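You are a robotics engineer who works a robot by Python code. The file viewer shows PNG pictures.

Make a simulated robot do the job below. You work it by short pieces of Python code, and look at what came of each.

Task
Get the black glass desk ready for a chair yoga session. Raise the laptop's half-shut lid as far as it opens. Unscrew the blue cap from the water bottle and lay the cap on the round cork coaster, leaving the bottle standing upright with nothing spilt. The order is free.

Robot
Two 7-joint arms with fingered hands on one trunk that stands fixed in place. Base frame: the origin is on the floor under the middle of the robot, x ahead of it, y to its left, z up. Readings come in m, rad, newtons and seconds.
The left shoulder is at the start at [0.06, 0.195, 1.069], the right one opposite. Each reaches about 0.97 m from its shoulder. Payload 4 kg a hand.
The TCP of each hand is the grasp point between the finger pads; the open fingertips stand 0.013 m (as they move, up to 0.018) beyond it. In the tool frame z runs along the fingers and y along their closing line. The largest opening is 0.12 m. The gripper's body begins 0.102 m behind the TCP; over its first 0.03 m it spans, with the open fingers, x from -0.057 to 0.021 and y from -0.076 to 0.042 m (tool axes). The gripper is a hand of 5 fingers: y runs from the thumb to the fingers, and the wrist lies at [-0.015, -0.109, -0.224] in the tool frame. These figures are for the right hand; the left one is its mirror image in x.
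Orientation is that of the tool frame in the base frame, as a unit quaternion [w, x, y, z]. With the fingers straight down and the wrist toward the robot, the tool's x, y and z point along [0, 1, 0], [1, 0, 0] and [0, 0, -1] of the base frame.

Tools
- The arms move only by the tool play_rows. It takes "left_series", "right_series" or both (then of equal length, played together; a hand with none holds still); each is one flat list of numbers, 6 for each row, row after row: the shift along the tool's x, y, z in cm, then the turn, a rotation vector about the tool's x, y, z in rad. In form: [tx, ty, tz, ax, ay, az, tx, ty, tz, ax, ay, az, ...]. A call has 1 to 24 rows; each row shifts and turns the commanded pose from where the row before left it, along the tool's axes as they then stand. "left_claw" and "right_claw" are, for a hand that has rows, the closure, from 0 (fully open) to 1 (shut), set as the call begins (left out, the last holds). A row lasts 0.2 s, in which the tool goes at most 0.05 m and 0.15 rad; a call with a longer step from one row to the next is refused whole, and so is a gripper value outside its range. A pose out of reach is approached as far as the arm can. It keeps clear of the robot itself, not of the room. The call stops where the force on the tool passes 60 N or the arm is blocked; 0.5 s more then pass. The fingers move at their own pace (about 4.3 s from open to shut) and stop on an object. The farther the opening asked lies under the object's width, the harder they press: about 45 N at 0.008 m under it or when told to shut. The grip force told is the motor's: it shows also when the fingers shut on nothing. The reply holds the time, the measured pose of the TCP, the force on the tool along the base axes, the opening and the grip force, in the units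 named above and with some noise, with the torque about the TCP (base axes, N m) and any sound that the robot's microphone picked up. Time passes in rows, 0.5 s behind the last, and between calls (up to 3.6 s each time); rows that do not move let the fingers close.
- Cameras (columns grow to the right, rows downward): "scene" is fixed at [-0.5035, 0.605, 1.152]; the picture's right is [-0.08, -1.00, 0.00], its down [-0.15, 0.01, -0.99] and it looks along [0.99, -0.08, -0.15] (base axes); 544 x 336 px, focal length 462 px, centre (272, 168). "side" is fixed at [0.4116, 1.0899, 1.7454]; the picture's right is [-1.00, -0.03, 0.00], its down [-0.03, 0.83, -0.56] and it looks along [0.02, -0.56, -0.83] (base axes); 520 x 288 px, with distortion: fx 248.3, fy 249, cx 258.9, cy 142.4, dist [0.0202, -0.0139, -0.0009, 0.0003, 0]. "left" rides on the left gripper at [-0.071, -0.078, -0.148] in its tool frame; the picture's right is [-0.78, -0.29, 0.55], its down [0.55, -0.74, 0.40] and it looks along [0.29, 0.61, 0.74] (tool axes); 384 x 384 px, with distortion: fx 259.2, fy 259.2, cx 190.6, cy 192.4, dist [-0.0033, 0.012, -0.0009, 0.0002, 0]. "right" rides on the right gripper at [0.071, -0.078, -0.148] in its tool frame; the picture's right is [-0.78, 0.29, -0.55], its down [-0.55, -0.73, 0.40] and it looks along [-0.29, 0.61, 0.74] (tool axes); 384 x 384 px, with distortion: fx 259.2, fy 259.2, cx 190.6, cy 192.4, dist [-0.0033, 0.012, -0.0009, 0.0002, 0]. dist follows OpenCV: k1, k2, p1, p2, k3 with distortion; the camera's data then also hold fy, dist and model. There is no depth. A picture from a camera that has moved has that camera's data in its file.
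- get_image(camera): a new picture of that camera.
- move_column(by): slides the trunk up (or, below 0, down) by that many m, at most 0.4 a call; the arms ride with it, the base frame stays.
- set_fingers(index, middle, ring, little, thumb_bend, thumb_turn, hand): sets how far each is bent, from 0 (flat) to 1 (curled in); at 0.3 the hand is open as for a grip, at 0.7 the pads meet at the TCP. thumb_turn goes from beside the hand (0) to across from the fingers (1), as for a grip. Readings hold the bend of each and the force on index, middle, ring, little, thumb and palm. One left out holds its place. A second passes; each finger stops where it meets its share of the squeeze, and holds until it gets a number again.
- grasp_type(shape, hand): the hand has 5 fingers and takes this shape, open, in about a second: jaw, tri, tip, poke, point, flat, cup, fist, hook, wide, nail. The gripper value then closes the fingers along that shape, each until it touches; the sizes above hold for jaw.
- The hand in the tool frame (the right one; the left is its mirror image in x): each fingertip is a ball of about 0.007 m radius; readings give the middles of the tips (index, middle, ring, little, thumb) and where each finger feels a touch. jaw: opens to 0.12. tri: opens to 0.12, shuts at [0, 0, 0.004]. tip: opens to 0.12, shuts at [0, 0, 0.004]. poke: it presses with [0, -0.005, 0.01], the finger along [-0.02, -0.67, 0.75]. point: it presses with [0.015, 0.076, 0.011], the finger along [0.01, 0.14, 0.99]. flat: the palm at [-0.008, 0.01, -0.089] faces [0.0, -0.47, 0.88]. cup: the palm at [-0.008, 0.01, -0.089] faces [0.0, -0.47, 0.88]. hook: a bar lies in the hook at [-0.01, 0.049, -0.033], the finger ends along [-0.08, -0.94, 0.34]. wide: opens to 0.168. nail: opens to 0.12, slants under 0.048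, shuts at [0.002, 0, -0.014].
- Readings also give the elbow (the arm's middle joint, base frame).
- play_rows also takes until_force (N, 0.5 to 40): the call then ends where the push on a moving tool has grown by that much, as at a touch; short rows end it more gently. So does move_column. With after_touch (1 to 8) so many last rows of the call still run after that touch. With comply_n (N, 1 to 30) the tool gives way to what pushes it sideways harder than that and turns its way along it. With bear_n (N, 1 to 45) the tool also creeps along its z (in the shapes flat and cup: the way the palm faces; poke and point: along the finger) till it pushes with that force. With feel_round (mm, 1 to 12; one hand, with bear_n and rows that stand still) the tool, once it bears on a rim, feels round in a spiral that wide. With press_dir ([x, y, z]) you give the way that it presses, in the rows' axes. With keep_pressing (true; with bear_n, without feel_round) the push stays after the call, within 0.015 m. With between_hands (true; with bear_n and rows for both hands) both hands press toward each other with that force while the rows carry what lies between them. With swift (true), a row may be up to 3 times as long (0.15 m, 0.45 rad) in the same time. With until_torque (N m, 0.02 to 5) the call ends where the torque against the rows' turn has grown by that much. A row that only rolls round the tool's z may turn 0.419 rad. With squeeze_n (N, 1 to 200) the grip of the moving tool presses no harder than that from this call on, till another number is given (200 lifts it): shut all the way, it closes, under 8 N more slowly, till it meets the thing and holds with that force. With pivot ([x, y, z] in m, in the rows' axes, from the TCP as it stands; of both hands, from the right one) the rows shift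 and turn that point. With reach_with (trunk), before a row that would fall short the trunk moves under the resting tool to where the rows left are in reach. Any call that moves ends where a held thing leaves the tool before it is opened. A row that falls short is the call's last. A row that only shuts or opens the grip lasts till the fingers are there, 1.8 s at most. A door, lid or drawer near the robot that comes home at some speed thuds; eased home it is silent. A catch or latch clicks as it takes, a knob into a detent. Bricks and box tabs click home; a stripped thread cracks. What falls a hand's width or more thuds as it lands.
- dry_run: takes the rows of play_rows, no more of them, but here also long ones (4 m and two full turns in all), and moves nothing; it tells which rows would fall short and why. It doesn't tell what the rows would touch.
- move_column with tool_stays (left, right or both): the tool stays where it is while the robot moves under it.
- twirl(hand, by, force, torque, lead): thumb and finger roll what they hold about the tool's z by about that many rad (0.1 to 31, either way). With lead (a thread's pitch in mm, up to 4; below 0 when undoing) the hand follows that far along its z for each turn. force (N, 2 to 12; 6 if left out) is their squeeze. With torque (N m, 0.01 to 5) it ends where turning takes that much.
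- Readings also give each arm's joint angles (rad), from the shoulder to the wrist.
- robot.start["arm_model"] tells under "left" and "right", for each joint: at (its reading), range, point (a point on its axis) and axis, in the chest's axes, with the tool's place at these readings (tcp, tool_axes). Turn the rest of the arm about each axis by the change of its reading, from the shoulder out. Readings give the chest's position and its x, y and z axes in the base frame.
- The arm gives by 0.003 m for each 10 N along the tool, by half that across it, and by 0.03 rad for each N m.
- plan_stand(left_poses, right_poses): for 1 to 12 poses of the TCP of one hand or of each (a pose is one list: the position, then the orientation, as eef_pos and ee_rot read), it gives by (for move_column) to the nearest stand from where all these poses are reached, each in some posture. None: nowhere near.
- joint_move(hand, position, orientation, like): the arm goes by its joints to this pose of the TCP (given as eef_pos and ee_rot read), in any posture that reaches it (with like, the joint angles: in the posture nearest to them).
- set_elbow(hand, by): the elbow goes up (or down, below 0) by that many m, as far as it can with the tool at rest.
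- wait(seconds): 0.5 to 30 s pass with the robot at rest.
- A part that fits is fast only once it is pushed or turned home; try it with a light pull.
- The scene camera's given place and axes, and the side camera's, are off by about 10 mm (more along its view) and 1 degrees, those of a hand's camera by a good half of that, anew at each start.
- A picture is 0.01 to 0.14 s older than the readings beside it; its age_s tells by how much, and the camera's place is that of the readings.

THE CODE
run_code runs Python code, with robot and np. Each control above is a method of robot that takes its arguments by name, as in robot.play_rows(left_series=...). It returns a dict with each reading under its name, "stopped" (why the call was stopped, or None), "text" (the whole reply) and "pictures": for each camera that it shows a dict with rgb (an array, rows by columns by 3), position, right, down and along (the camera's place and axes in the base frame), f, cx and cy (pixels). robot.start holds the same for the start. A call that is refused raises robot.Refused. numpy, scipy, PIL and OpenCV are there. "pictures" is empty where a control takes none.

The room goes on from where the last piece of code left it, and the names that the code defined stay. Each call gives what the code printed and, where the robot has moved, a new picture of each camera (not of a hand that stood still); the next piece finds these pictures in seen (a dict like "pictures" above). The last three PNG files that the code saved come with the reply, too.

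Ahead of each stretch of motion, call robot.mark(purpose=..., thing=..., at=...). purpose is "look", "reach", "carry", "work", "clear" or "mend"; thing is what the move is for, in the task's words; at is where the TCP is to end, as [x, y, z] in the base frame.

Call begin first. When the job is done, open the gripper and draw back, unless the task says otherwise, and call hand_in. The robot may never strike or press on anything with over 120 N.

Request:
begin()

```text
The code runs in /workdir/runs/start0.
clock: 0.0
left_eef_pos: [0.3032, 0.4522, 1.2104]
left_ee_rot: [0.001, 0.708, 0.706, -0.001]
left_wrist_force: [0.1, -0.6, -0.8]
left_torque: [0.0, 0.0, 0.01]
left_grip_width: 0.1197
left_finger_force: 0.2
left_shape: jaw
left_bend: [0.3, 0.3, 0.3, 0.3, 0.3, 0.97]
left_finger forces: [0.1, 0.0, 0.0, 0.0, 0.1, 0.0]
left_fingertips: [[-0.0065, 0.0674, 0.005], [0.0113, 0.0669, 0.0051], [0.0281, 0.0674, 0.0005], [0.0428, 0.069, -0.0179], [0.0003, -0.067, 0.0016]]
left_joint angles: [0.232, -0.6, -0.084, 1.932, -0.134, 1.089, -0.419]
left_elbow: [-0.1039, 0.2663, 1.3721]
right_eef_pos: [0.4843, 0.0623, 1.107]
right_ee_rot: [-0.001, 0.707, 0.707, 0.0]
right_wrist_force: [-0.6, -0.4, -0.3]
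right_torque: [0.01, 0.0, -0.01]
right_grip_width: 0.1197
right_finger_force: 0.1
right_shape: jaw
right_bend: [0.3, 0.3, 0.3, 0.3, 0.3, 0.97]
right_finger forces: [0.1, 0.0, 0.0, 0.0, 0.0, 0.0]
right_fingertips: [[0.0067, 0.0671, 0.0053], [-0.0111, 0.0664, 0.0055], [-0.0282, 0.0677, -0.0005], [-0.0434, 0.0691, -0.0178], [-0.0003, -0.0672, 0.0017]]
right_joint angles: [-0.794, 0.271, -0.129, 1.759, 2.353, -0.915, -2.149]
right_elbow: [0.1548, -0.2254, 1.4098]
trunk travel left (down, up): [-0.491, 0.099]
chest position: [0.0016, 0.0015, 1.0681]
chest axes: [[1.0, 0.0, -0.0006], [0.0, 1.0, -0.0009], [0.0006, 0.0009, 1.0]]
at 0 s; pictures: scene, right, left, side
```

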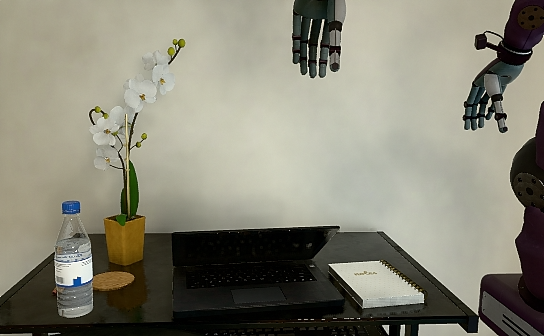

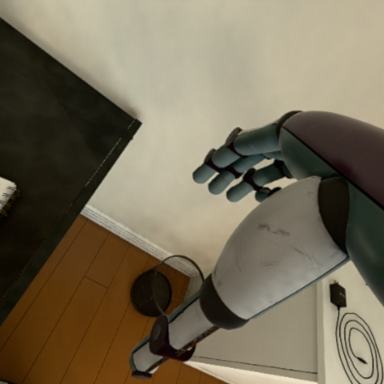

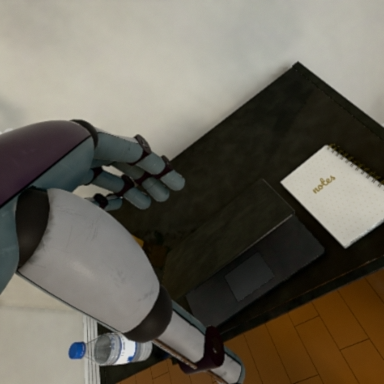

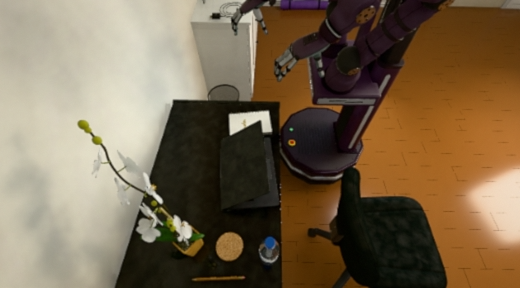

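```python
import cv2, json, os
from PIL import Image
print(robot.start.keys())
for k,v in robot.start['pictures'].items():
    print(k, {a:(b if a!='rgb' else b.shape) for a,b in v.items()})
print(json.dumps(robot.start['arm_model'],default=str))
print(os.listdir('.'))
def save(p,name,box=None,s=3):
    im=p['rgb'] if isinstance(p,dict) else p
    im=np.asarray(im).astype(np.uint8)
    if box: im=im[box[1]:box[3],box[0]:box[2]]
    Image.fromarray(cv2.resize(im,None,fx=s,fy=s,interpolation=cv2.INTER_CUBIC)).save(name)
P0=robot.start['pictures']
save(P0['scene'],'a.png',s=3)
save(P0['side'],'b.png',s=3)
save(P0['left'],'c.png',s=3)
```

```text
dict_keys(['stopped', 'text', 'clock', 'left_eef_pos', 'left_ee_rot', 'left_wrist_force', 'left_torque', 'left_grip_width', 'left_finger_force', 'left_shape', 'left_bend', 'left_finger forces', 'left_fingertips', 'left_joint angles', 'left_elbow', 'right_eef_pos', 'right_ee_rot', 'right_wrist_force', 'right_torque', 'right_grip_width', 'right_finger_force', 'right_shape', 'right_bend', 'right_finger forces', 'right_fingertips', 'right_joint angles', 'right_elbow', 'trunk travel left (down, up)', 'chest position', 'chest axes', 'pictures', 'arm_model'])
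scene {'position': array([-0.5035,  0.605 ,  1.152 ]), 'right': array([-0.0788, -0.9969,  0.    ]), 'down': array([-0.1461,  0.0115, -0.9892]), 'along': array([ 0.9861, -0.0779, -0.1466]), 'f': 461.6, 'cx': 272.0, 'cy': 168.0, 'age_s': 0.032, 'rgb': (336, 544, 3)}
right {'position': array([0.4056, 0.1342, 1.2544]), 'right': array([ 0.2937, -0.7834,  0.5478]), 'down': array([-0.7347, -0.5517, -0.395 ]), 'along': array([ 0.6116, -0.2864, -0.7376]), 'f': 259.2, 'cx': 190.6, 'cy': 192.4, 'fy': 259.2, 'dist': array([-0.0033,  0.012 , -0.0009,  0.0002,  0.    ]), 'model': 'radial', 'age_s': 0.032, 'rgb': (384, 384, 3)}
left {'position': array([0.2255, 0.3808, 1.3563]), 'right': array([-0.292 , -0.7854, -0.5457]), 'down': array([-0.7353,  0.5493, -0.397 ]), 'along': array([ 0.6116,  0.2854, -0.7379]), 'f': 259.2, 'cx': 190.6, 'cy': 192.4, 'fy': 259.2, 'dist': array([-0.0033,  0.012 , -0.0009,  0.0002,  0.    ]), 'model': 'radial', 'age_s': 0.026, 'rgb': (384, 384, 3)}
side {'position': array([0.4116, 1.0899, 1.7454]), 'right': array([-0.9994, -0.0346,  0.    ]), 'down': array([-0.0286,  0.8254, -0.5638]), 'along': array([ 0.0195, -0.5635, -0.8259]), 'f': 248.3, 'cx': 258.9, 'cy': 142.4, 'fy': 249.0, 'dist': array([ 0.0202, -0.0139, -0.0009,  0.0003,  0.    ]), 'model': 'radial', 'age_s': 0.028, 'rgb': (288, 520, 3)}
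{"left": {"at": [0.23161, -0.5997, -0.0836, 1.9326, -0.13422, 1.08926, -0.41905], "range": [[-2.25147, 2.25147], [-1.46608, 2.05949], [-2.56563, 2.56563], [0.03491, 2.56563], [-2.86234, 2.86234], [-2.00713, 2.00713], [-3.00197, 3.00197]], "point": [[0.0595, 0.1368, -0.1557], [0.0594, 0.1937, 0.0005], [0.0013, 0.2107, 0.0871], [-0.1048, 0.2671, 0.3057], [-0.0091, 0.3195, 0.3538], [0.1924, 0.4655, 0.3664], [0.2346, 0.4655, 0.3105]], "axis": [[-0.0005, 0.3421, 0.9397], [-0.2294, 0.9146, -0.3331], [0.5498, -0.1607, -0.8197], [-0.2956, 0.8804, -0.3708], [-0.9253, -0.3604, -0.1182], [-0.3247, 0.9137, -0.2443], [-0.6022, -0.0006, 0.7983]], "slides": [false, false, false, false, false, false, false], "tcp": [0.3011, 0.4507, 0.1427], "tool_axes": [[0.0001, 1.0, 0.0008], [1.0, -0.0001, 0.0005], [0.0005, 0.0008, -1.0]]}, "right": {"at": [-0.79482, 0.2707, -0.12828, 1.75894, 2.3534, -0.91455, -2.14885], "range": [[-2.25147, 2.25147], [-1.46608, 2.05949], [-2.56563, 2.56563], [0.03491, 2.56563], [-2.86234, 2.86234], [-2.00713, 2.00713], [-3.00197, 3.00197]], "point": [[0.0595, -0.1385, -0.1559], [0.0594, -0.1956, 0.0001], [0.0791, -0.2116, 0.1027], [0.1539, -0.2247, 0.3404], [0.2468, -0.1506, 0.3504], [0.3747, 0.0447, 0.2635], [0.4168, 0.0448, 0.2076]], "axis": [[0.0005, 0.3437, -0.9391], [-0.7139, 0.6578, 0.2404], [0.1868, -0.152, 0.9706], [-0.6216, 0.7467, 0.2366], [0.7124, 0.6645, -0.2257], [0.6693, -0.5465, 0.5034], [0.6019, 0.0016, -0.7986]], "slides": [false, false, false, false, false, false, false], "tcp": [0.4833, 0.0601, 0.0399], "tool_axes": [[-0.0009, 1.0, 0.0014], [1.0, 0.0009, 0.0001], [0.0001, 0.0014, -1.0]]}}
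['now.json', '.link', '.new', '.mark', '.shown', 'printed.txt', 'pics']
at 0 s; pictures: a.png, b.png, c.png
```

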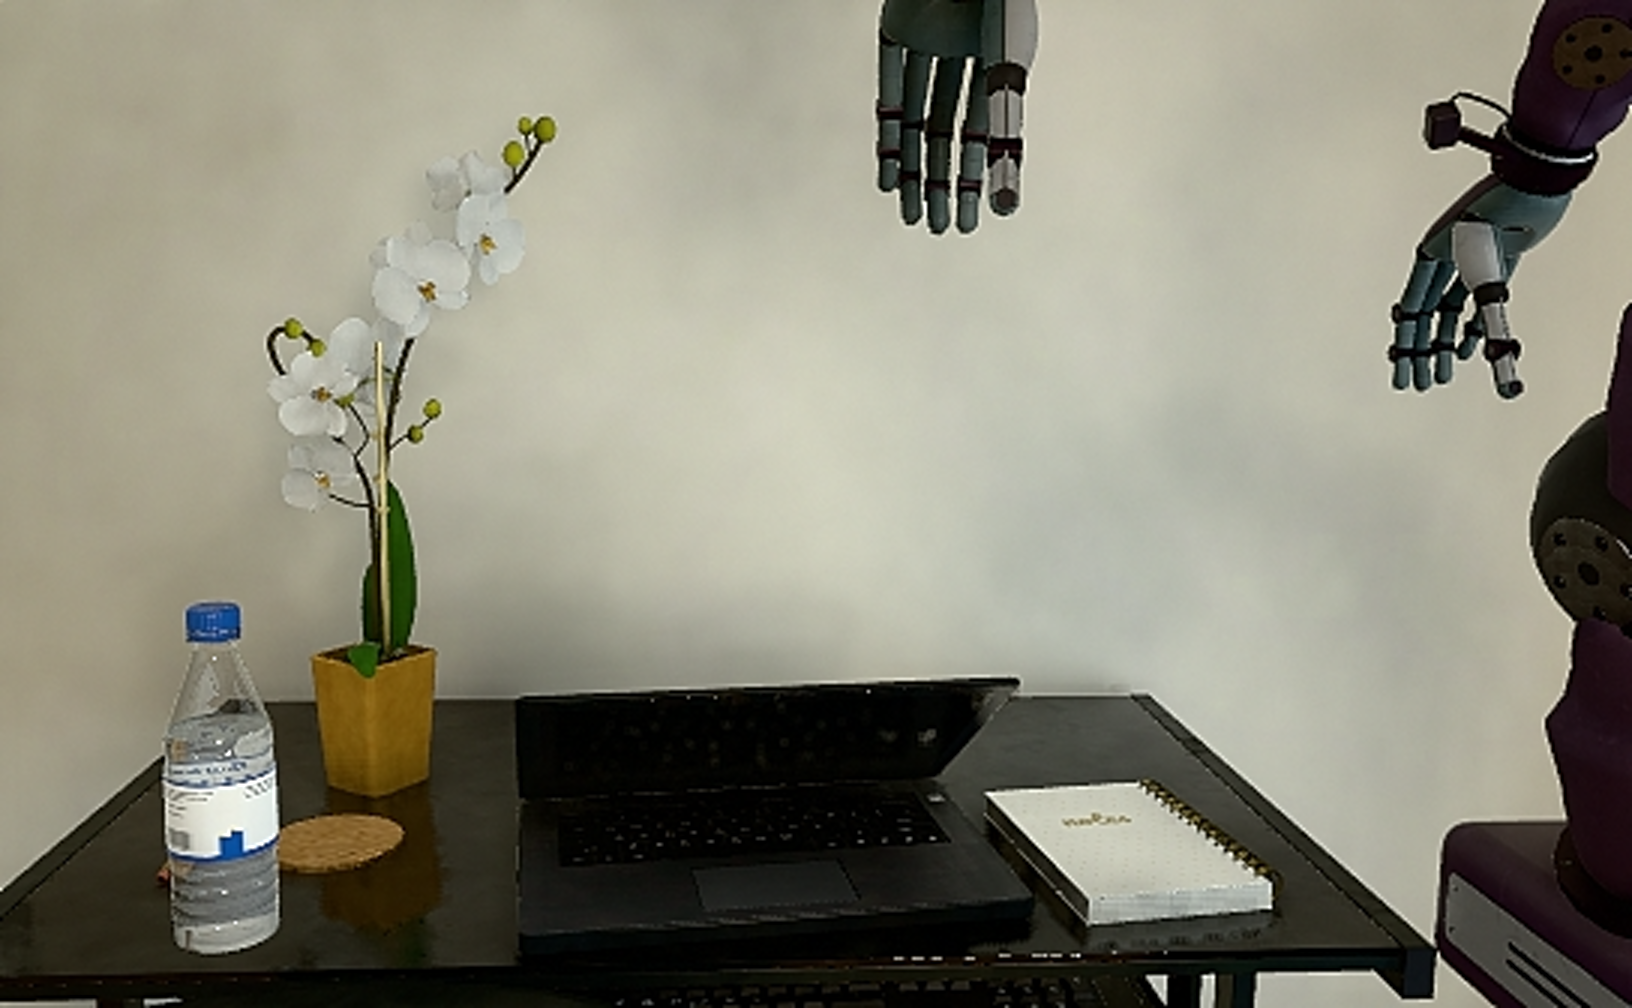

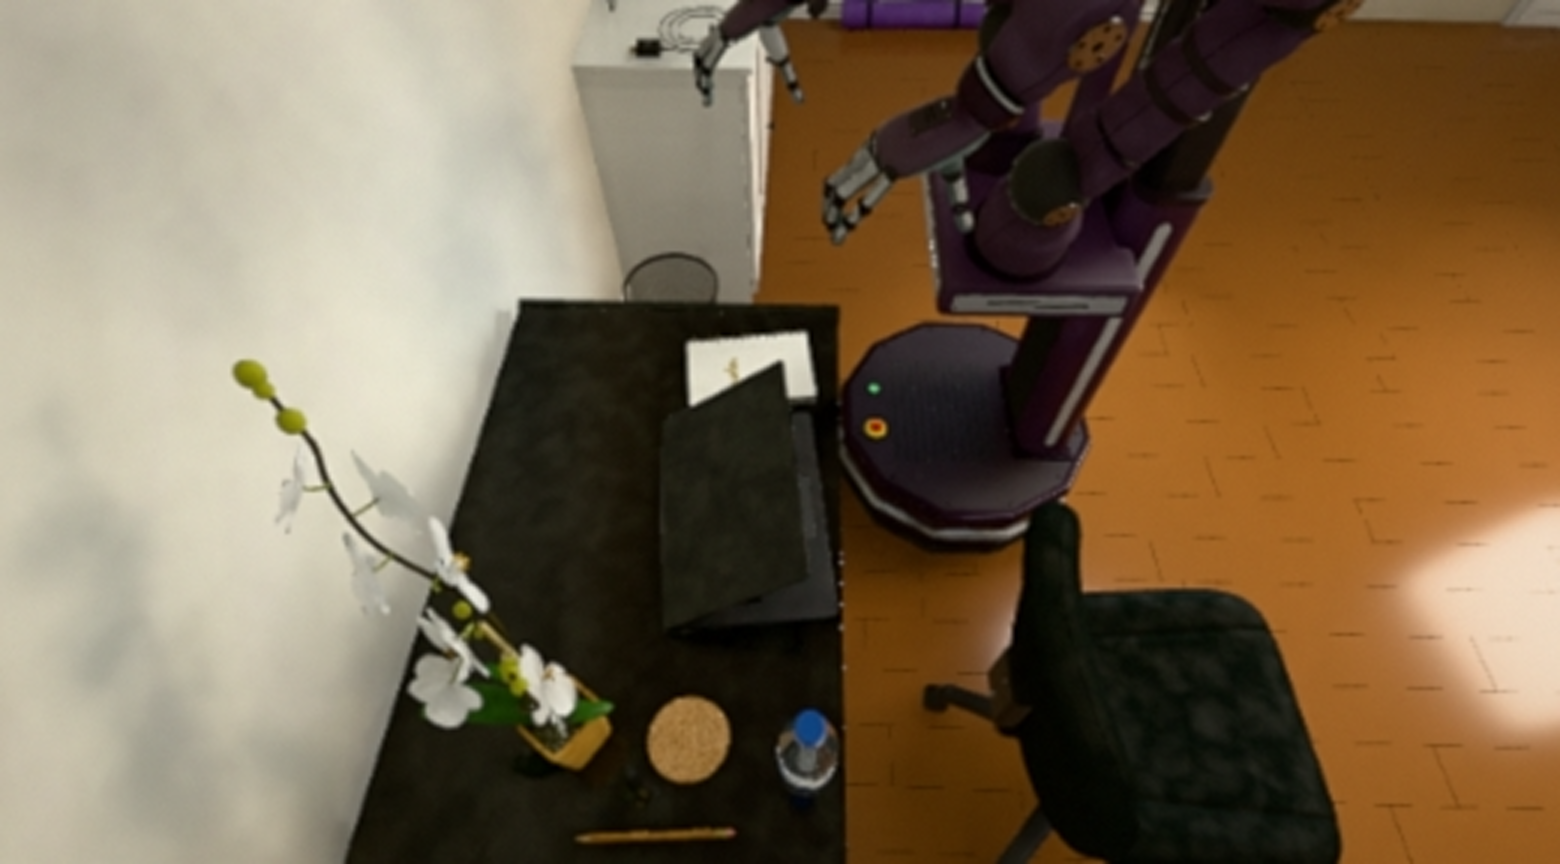

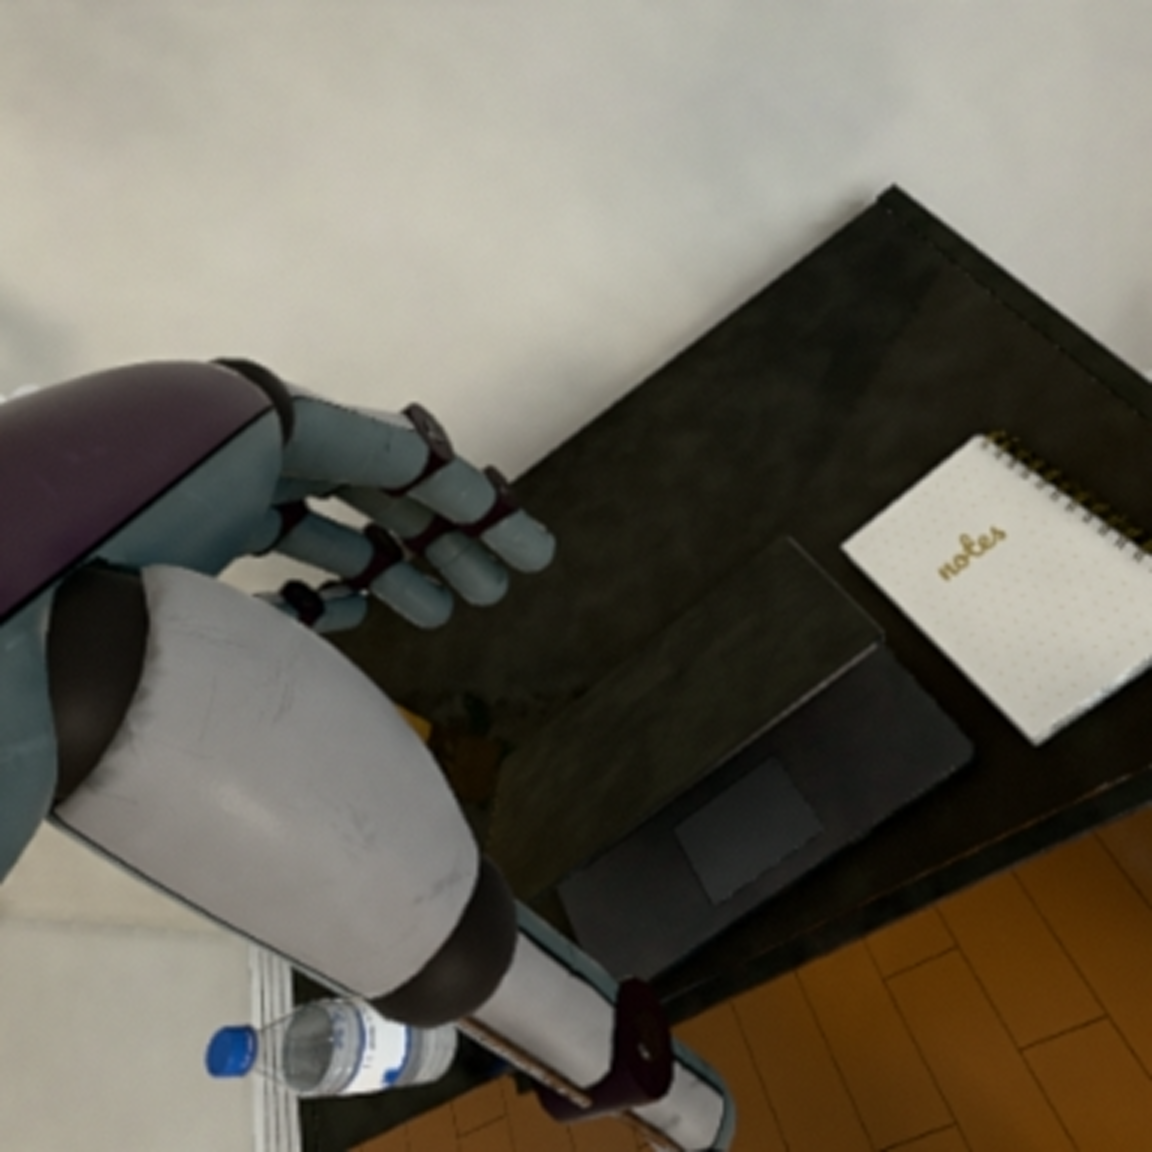

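```python
from scipy.spatial.transform import Rotation as Rot
from scipy.optimize import least_squares
np.set_printoptions(precision=4,suppress=True,linewidth=160)
def grab(cam,n=6):
    ps=[robot.get_image(camera=cam)['pictures'][cam] for _ in range(n)]
    p=dict(ps[0]); p['rgb']=np.mean([q['rgb'].astype(float) for q in ps],0)
    for k in ['position','right','down','along']: p[k]=np.mean([q[k] for q in ps],0)
    return p
def Kd(p):
    K=np.array([[p['f'],0,p['cx']],[0,p.get('fy',p['f']),p['cy']],[0,0,1.]])
    return K,np.array(p.get('dist',np.zeros(5)),float)
def Rc(p): return np.array([p['right'],p['down'],p['along']]).T
def ray(p,u,v):
    K,d=Kd(p)
    x=cv2.undistortPoints(np.array([[[u,v]]],float),K,d)[0,0]
    r=Rc(p)@np.array([x[0],x[1],1.]); return np.array(p['position']),r/np.linalg.norm(r)
def proj(p,X):
    K,d=Kd(p); X=np.atleast_2d(np.array(X,float))
    Y=(X-p['position'])@Rc(p)
    return cv2.projectPoints(Y,np.zeros(3),np.zeros(3),K,d)[0][:,0]
def tri(obs):
    A=np.zeros((3,3));b=np.zeros(3)
    for p,u,v in obs:
        o,r=ray(p,u,v);M=np.eye(3)-np.outer(r,r);A+=M;b+=M@o
    X=np.linalg.solve(A,b)
    return X,[ (proj(p,X)[0]-[u,v]).round(1) for p,u,v in obs]
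def onz(p,u,v,z):
    o,r=ray(p,u,v);return o+r*(z-o[2])/r[2]
def view(p,name,box=None,s=6,g=1.0,pts=None,grid=10,lines=None):
    im=np.clip(np.asarray(p['rgb'],float),0,255)
    if box is None: box=(0,0,im.shape[1],im.shape[0])
    im=im[box[1]:box[3],box[0]:box[2]]
    im=(255*(im/255)**g).astype(np.float32)
    im=np.clip(cv2.resize(im,None,fx=s,fy=s,interpolation=cv2.INTER_CUBIC),0,255).astype(np.uint8).copy()
    f=lambda u,v:(int(round((u-box[0]+.5)*s-.5)),int(round((v-box[1]+.5)*s-.5)))
    if grid:
        for u in range((box[0]//grid+1)*grid,box[2],grid):
            x=f(u,0)[0];cv2.line(im,(x,0),(x,8),(255,0,0),1);cv2.putText(im,str(u),(x-12,20),0,.38,(255,0,0),1)
            for v in range((box[1]//grid+1)*grid,box[3],grid): cv2.circle(im,f(u,v),1,(0,255,255),-1)
        for v in range((box[1]//grid+1)*grid,box[3],grid):
            y=f(0,v)[1];cv2.line(im,(0,y),(8,y),(255,0,0),1);cv2.putText(im,str(v),(10,y+4),0,.38,(255,0,0),1)
    if pts is not None:
        for q in proj(p,pts):
            if abs(q).max()<5000: cv2.circle(im,f(*q),2,(255,0,255),-1)
    if lines is not None:
        for L in lines:
            q=proj(p,L)
            for a,b in zip(q[:-1],q[1:]):
                if abs(a).max()<5000 and abs(b).max()<5000: cv2.line(im,f(*a),f(*b),(0,255,0),1)
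    Image.fromarray(im).save(name)
S0=grab('scene',8);D0=grab('side',8);L0=grab('left',8);R0=grab('right',8)
view(S0,'a.png',(160,210,360,330),s=7,g=.5)
view(D0,'b.png',(160,90,300,288),s=6,g=.5)
view(L0,'c.png',(140,130,384,350),s=5,g=.55)
print(robot.get_image(camera='scene')['text'])
```

```text
taken
at 0 s; pictures: a.png, b.png, c.png
```

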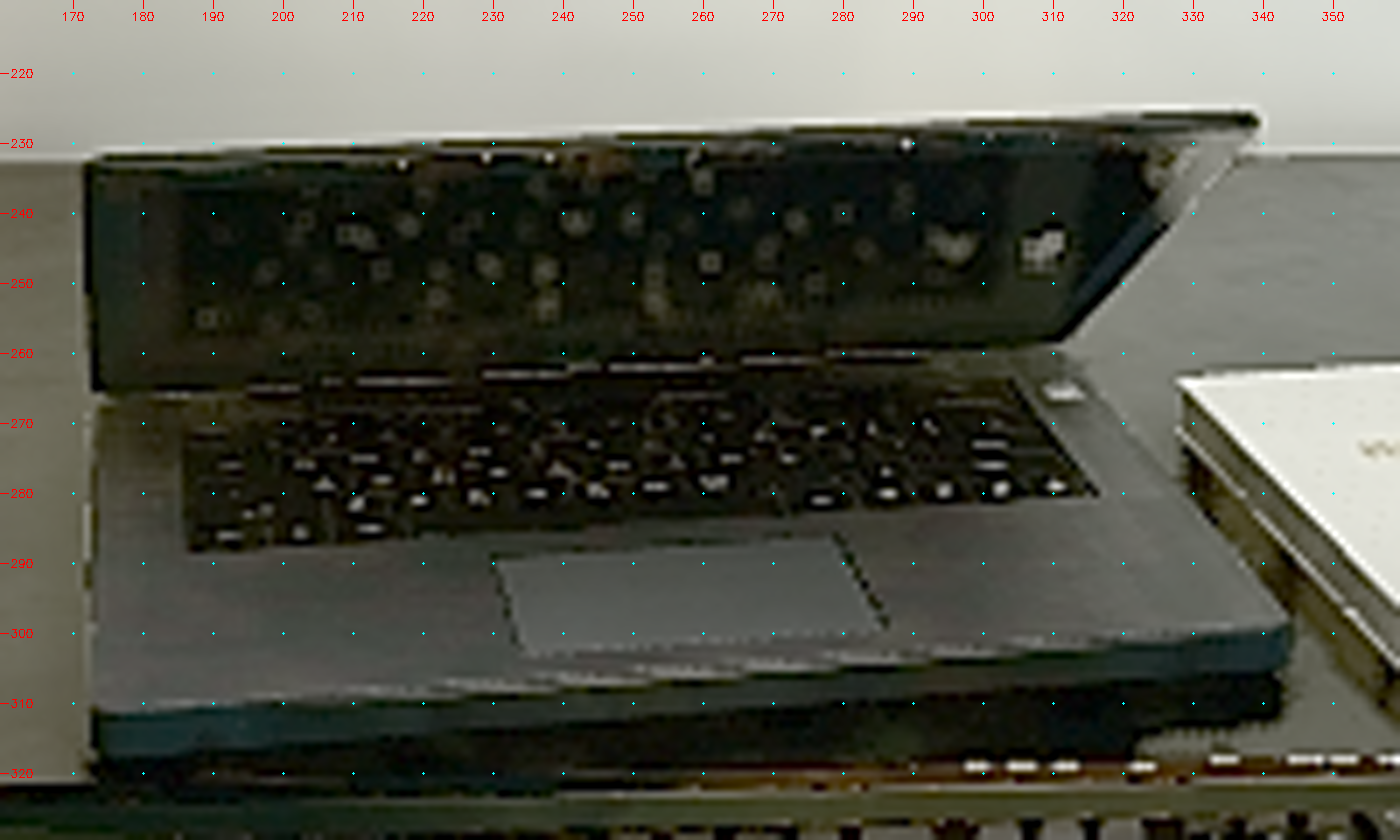

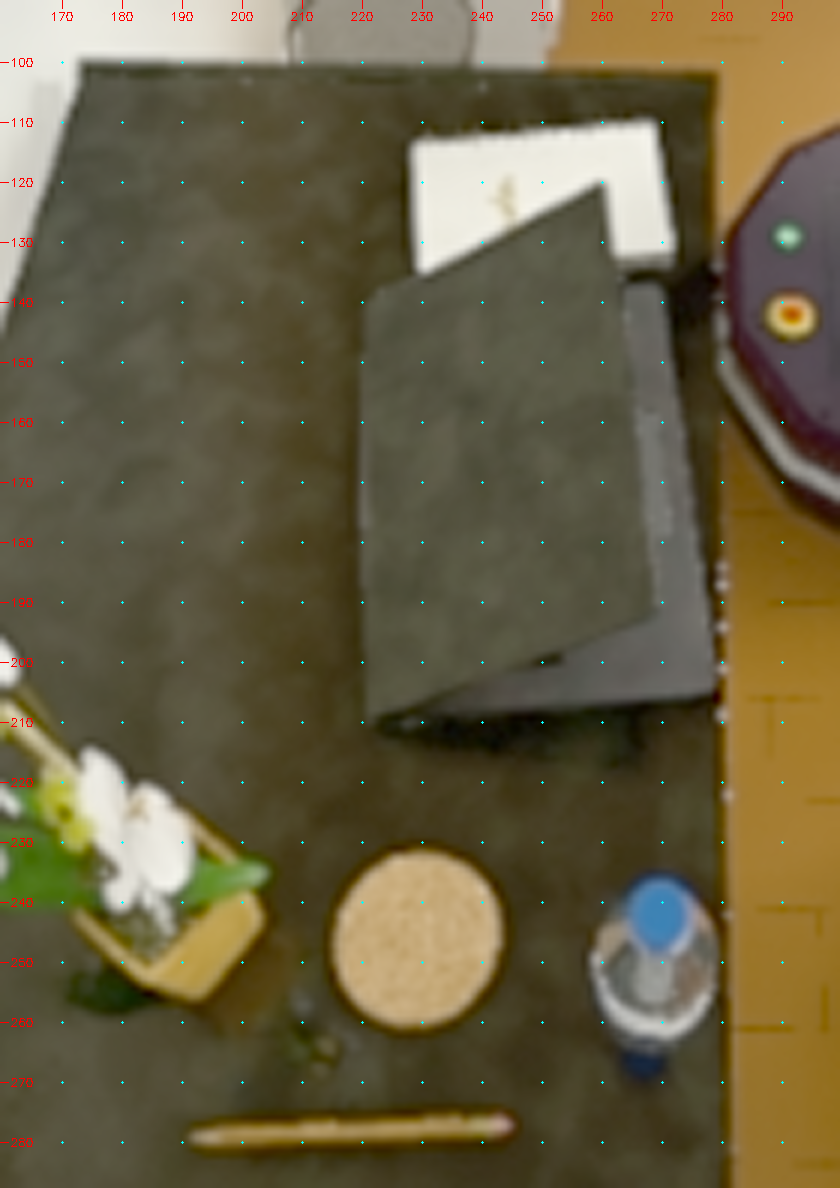

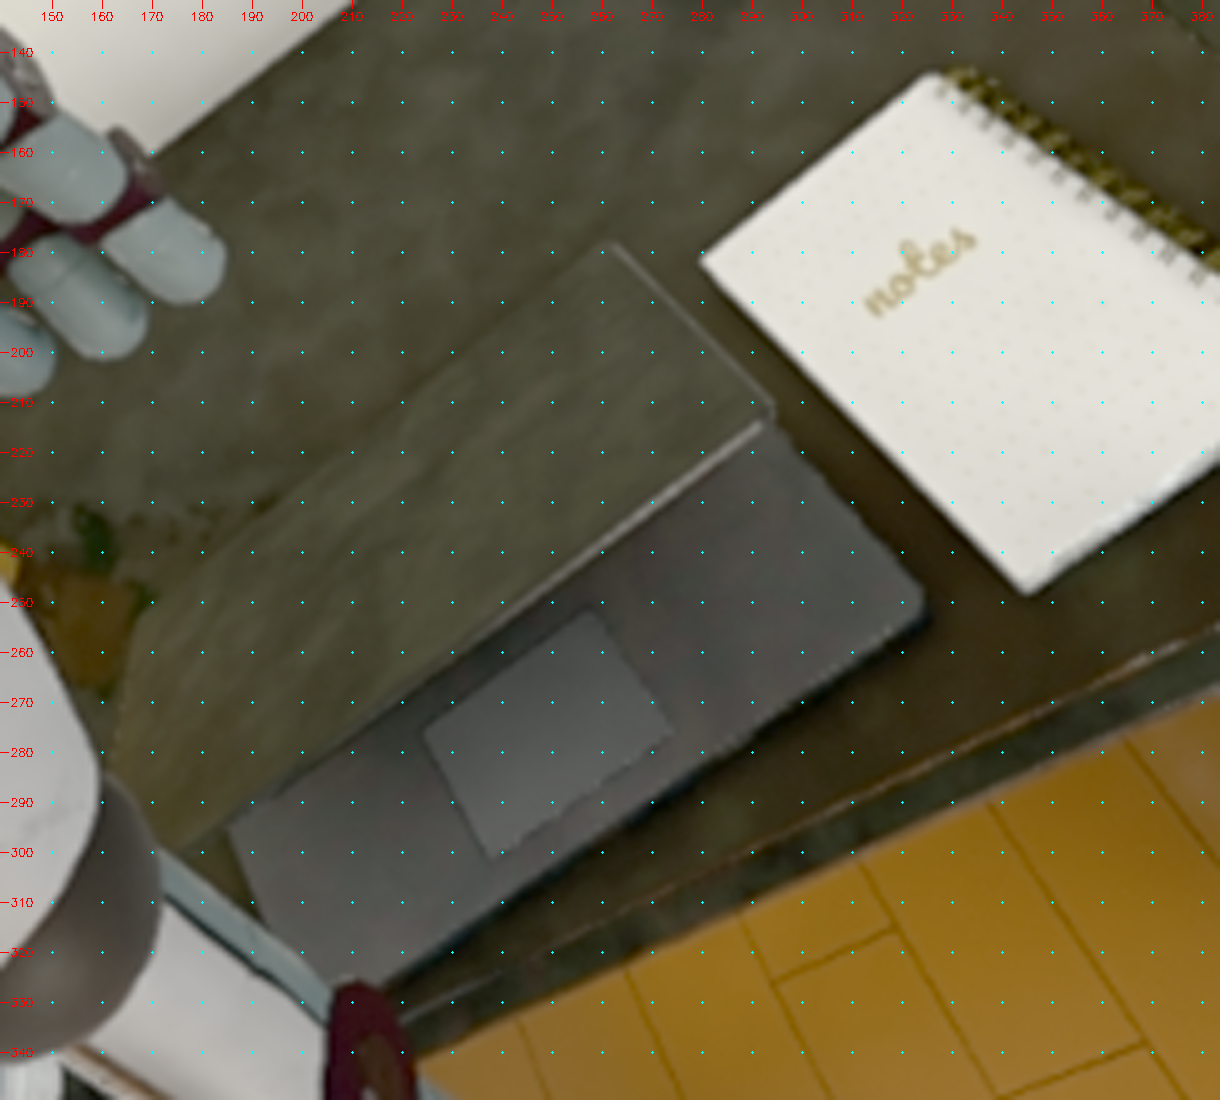

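```python
def q2R(q): return Rot.from_quat([q[1],q[2],q[3],q[0]]).as_matrix()
def R2q(R):
    q=Rot.from_matrix(R).as_quat(); return [float(q[3]),float(q[0]),float(q[1]),float(q[2])]
def tips(r,h): return np.array(r[h+'_eef_pos'])+np.array(r[h+'_fingertips'])@q2R(r[h+'_ee_rot']).T
st=robot.start
T=np.vstack([tips(st,'left'),tips(st,'right')])
print(proj(S0,T),proj(D0,T),proj(L0,T[:5]),proj(R0,T[5:]))
view(S0,'a.png',(280,30,530,150),s=6,g=.7,pts=T)
view(D0,'b.png',(220,5,340,95),s=10,g=.7,pts=T)
view(S0,'c.png',(30,190,170,330),s=8,g=.7)
```

```text
[[320.0139  70.8462]
 [310.6602  70.8668]
 [301.7402  68.3577]
 [293.8662  58.3277]
 [330.9184  63.4524]
 [463.1898 121.2021]
 [470.5992 121.2839]
 [477.4483 118.6964]
 [483.8061 111.3123]
 [498.1232 122.3472]] [[278.3905  72.5244]
 [278.5766  76.2929]
 [278.5476  78.7769]
 [278.451   77.3964]
 [320.4415  74.0785]
 [235.4601  33.3706]
 [235.9644  31.0999]
 [235.8985  27.6448]
 [235.576   22.0245]
 [265.6823  32.2741]] [[177.7429 179.0647]
 [162.0585 191.1527]
 [144.0534 199.2405]
 [115.8958 199.0193]
 [230.4981 364.2665]] [[202.5841 179.7079]
 [217.9864 191.9677]
 [237.3363 198.9605]
 [264.7297 199.7988]
 [149.7836 362.2193]]
at 0 s; pictures: a.png, b.png, c.png
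```

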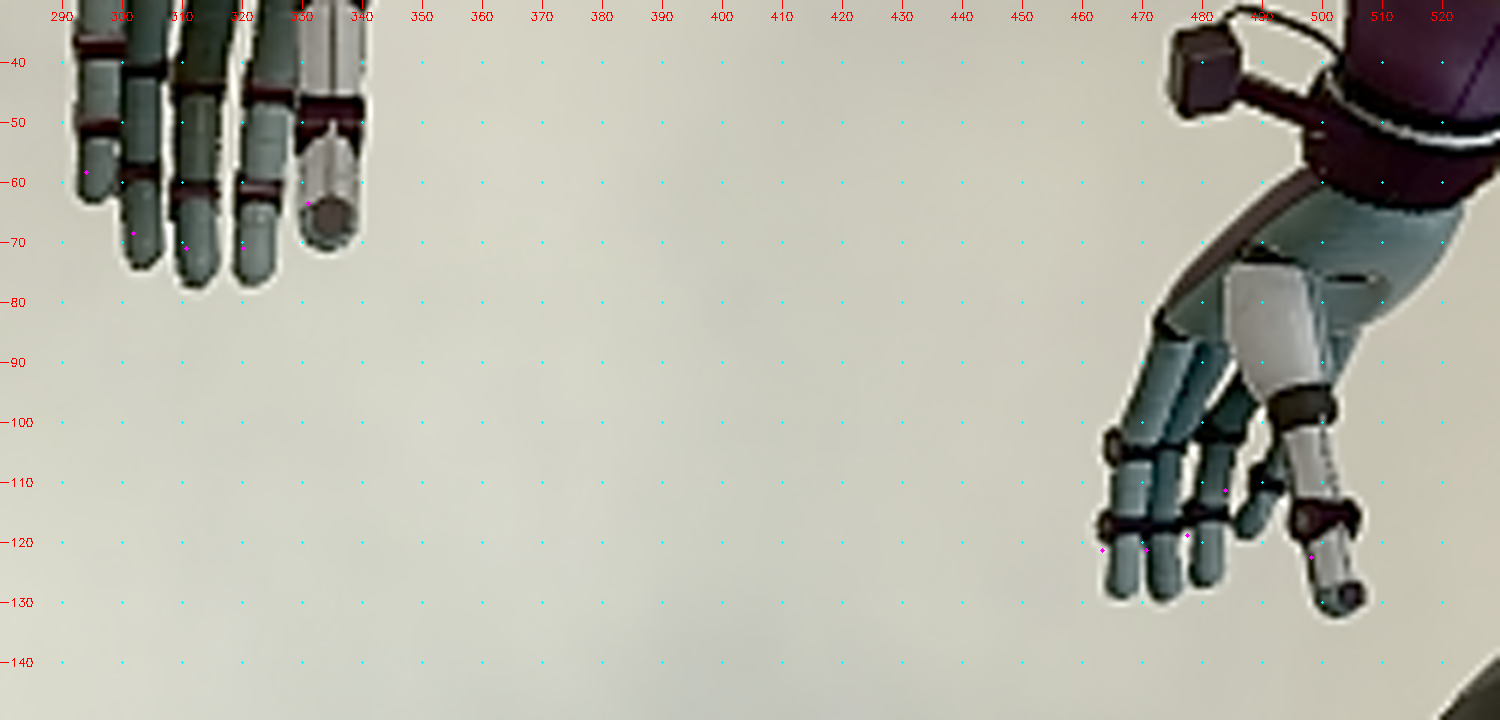

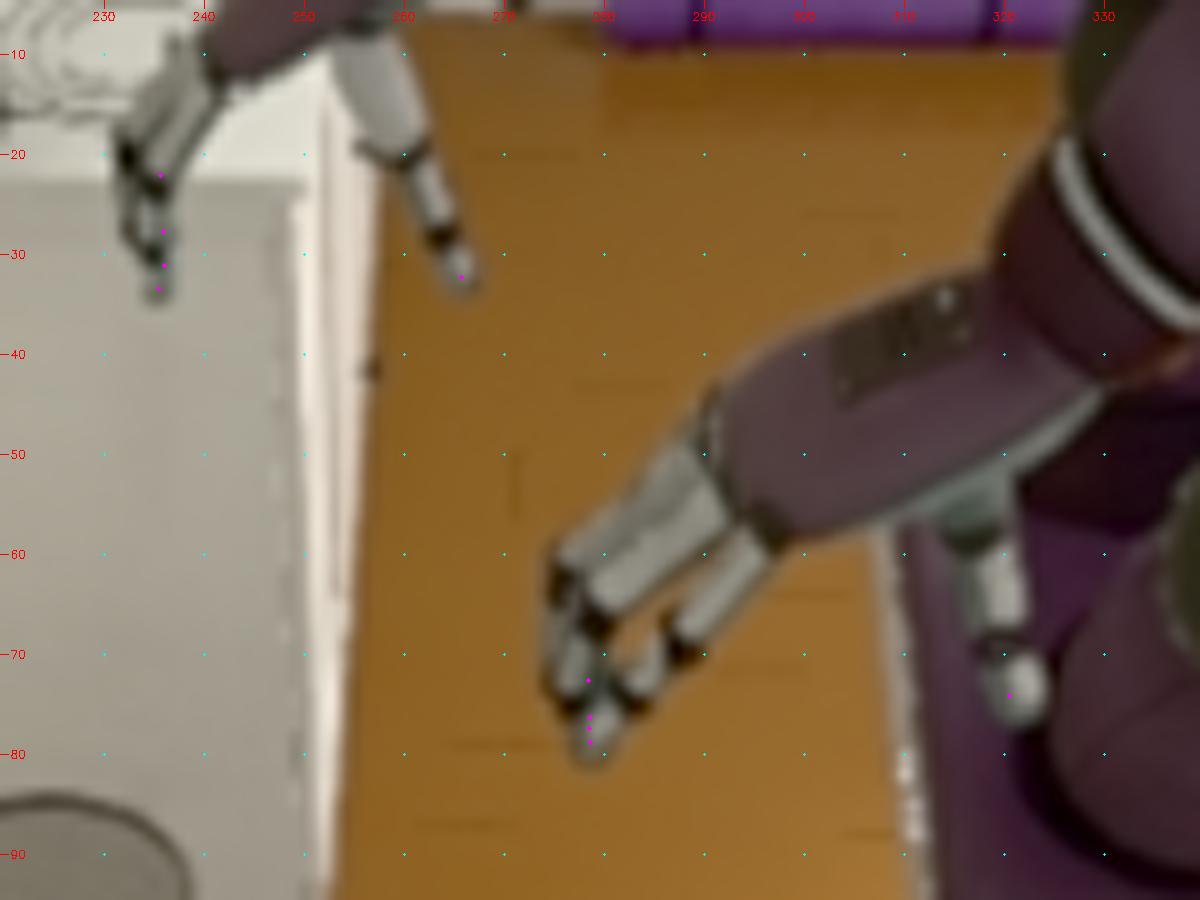

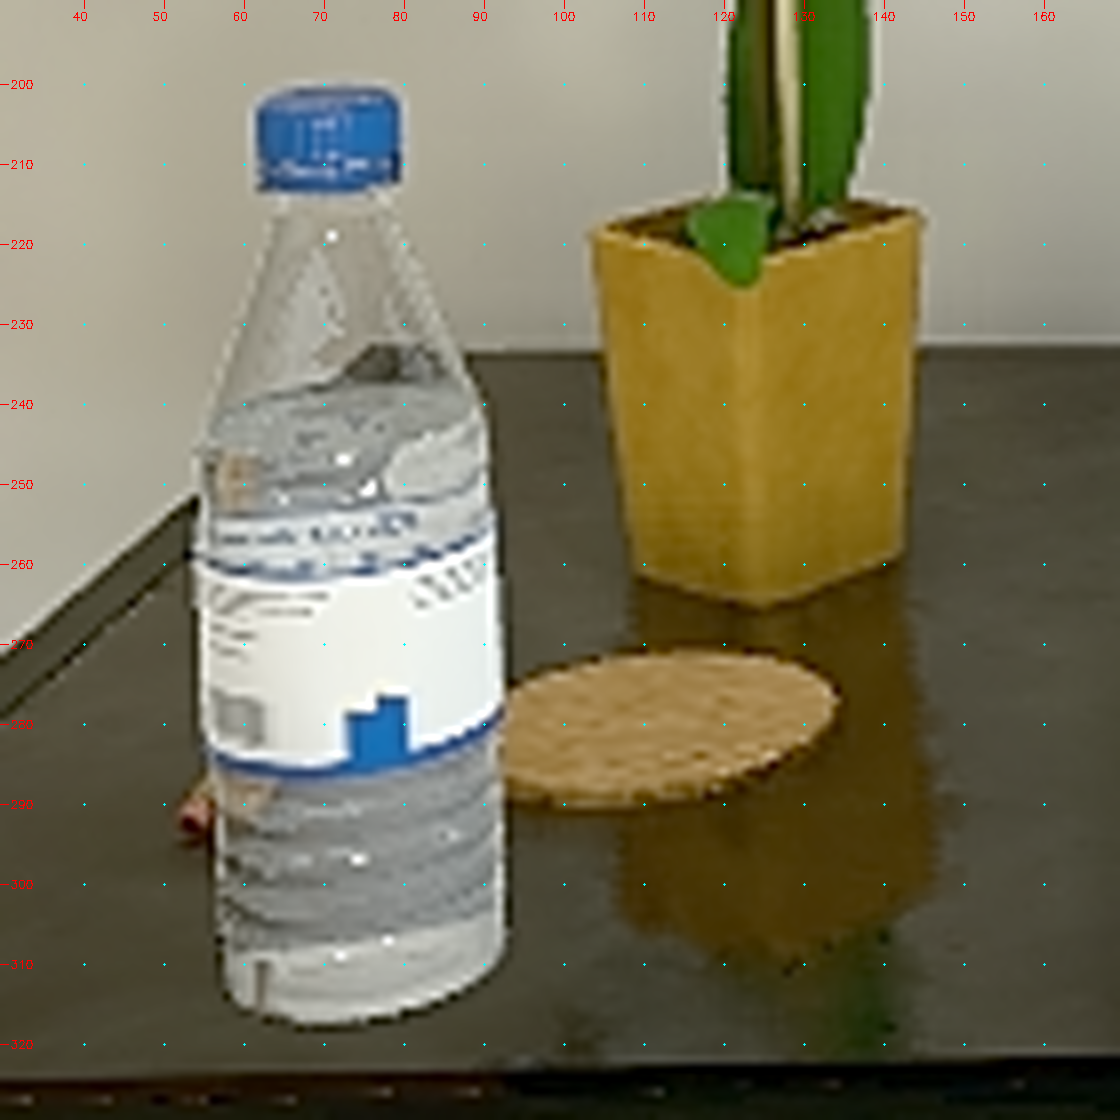

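```python
view(S0,'a.png',(310,220,500,336),s=7,g=.6)
view(L0,'b.png',(0,0,384,384),s=3.5,g=.7,pts=T[:5],grid=20)
view(R0,'c.png',(0,0,384,384),s=3.5,g=.7,pts=T[5:],grid=20)
```

```text
at 0 s; pictures: a.png, b.png, c.png
```

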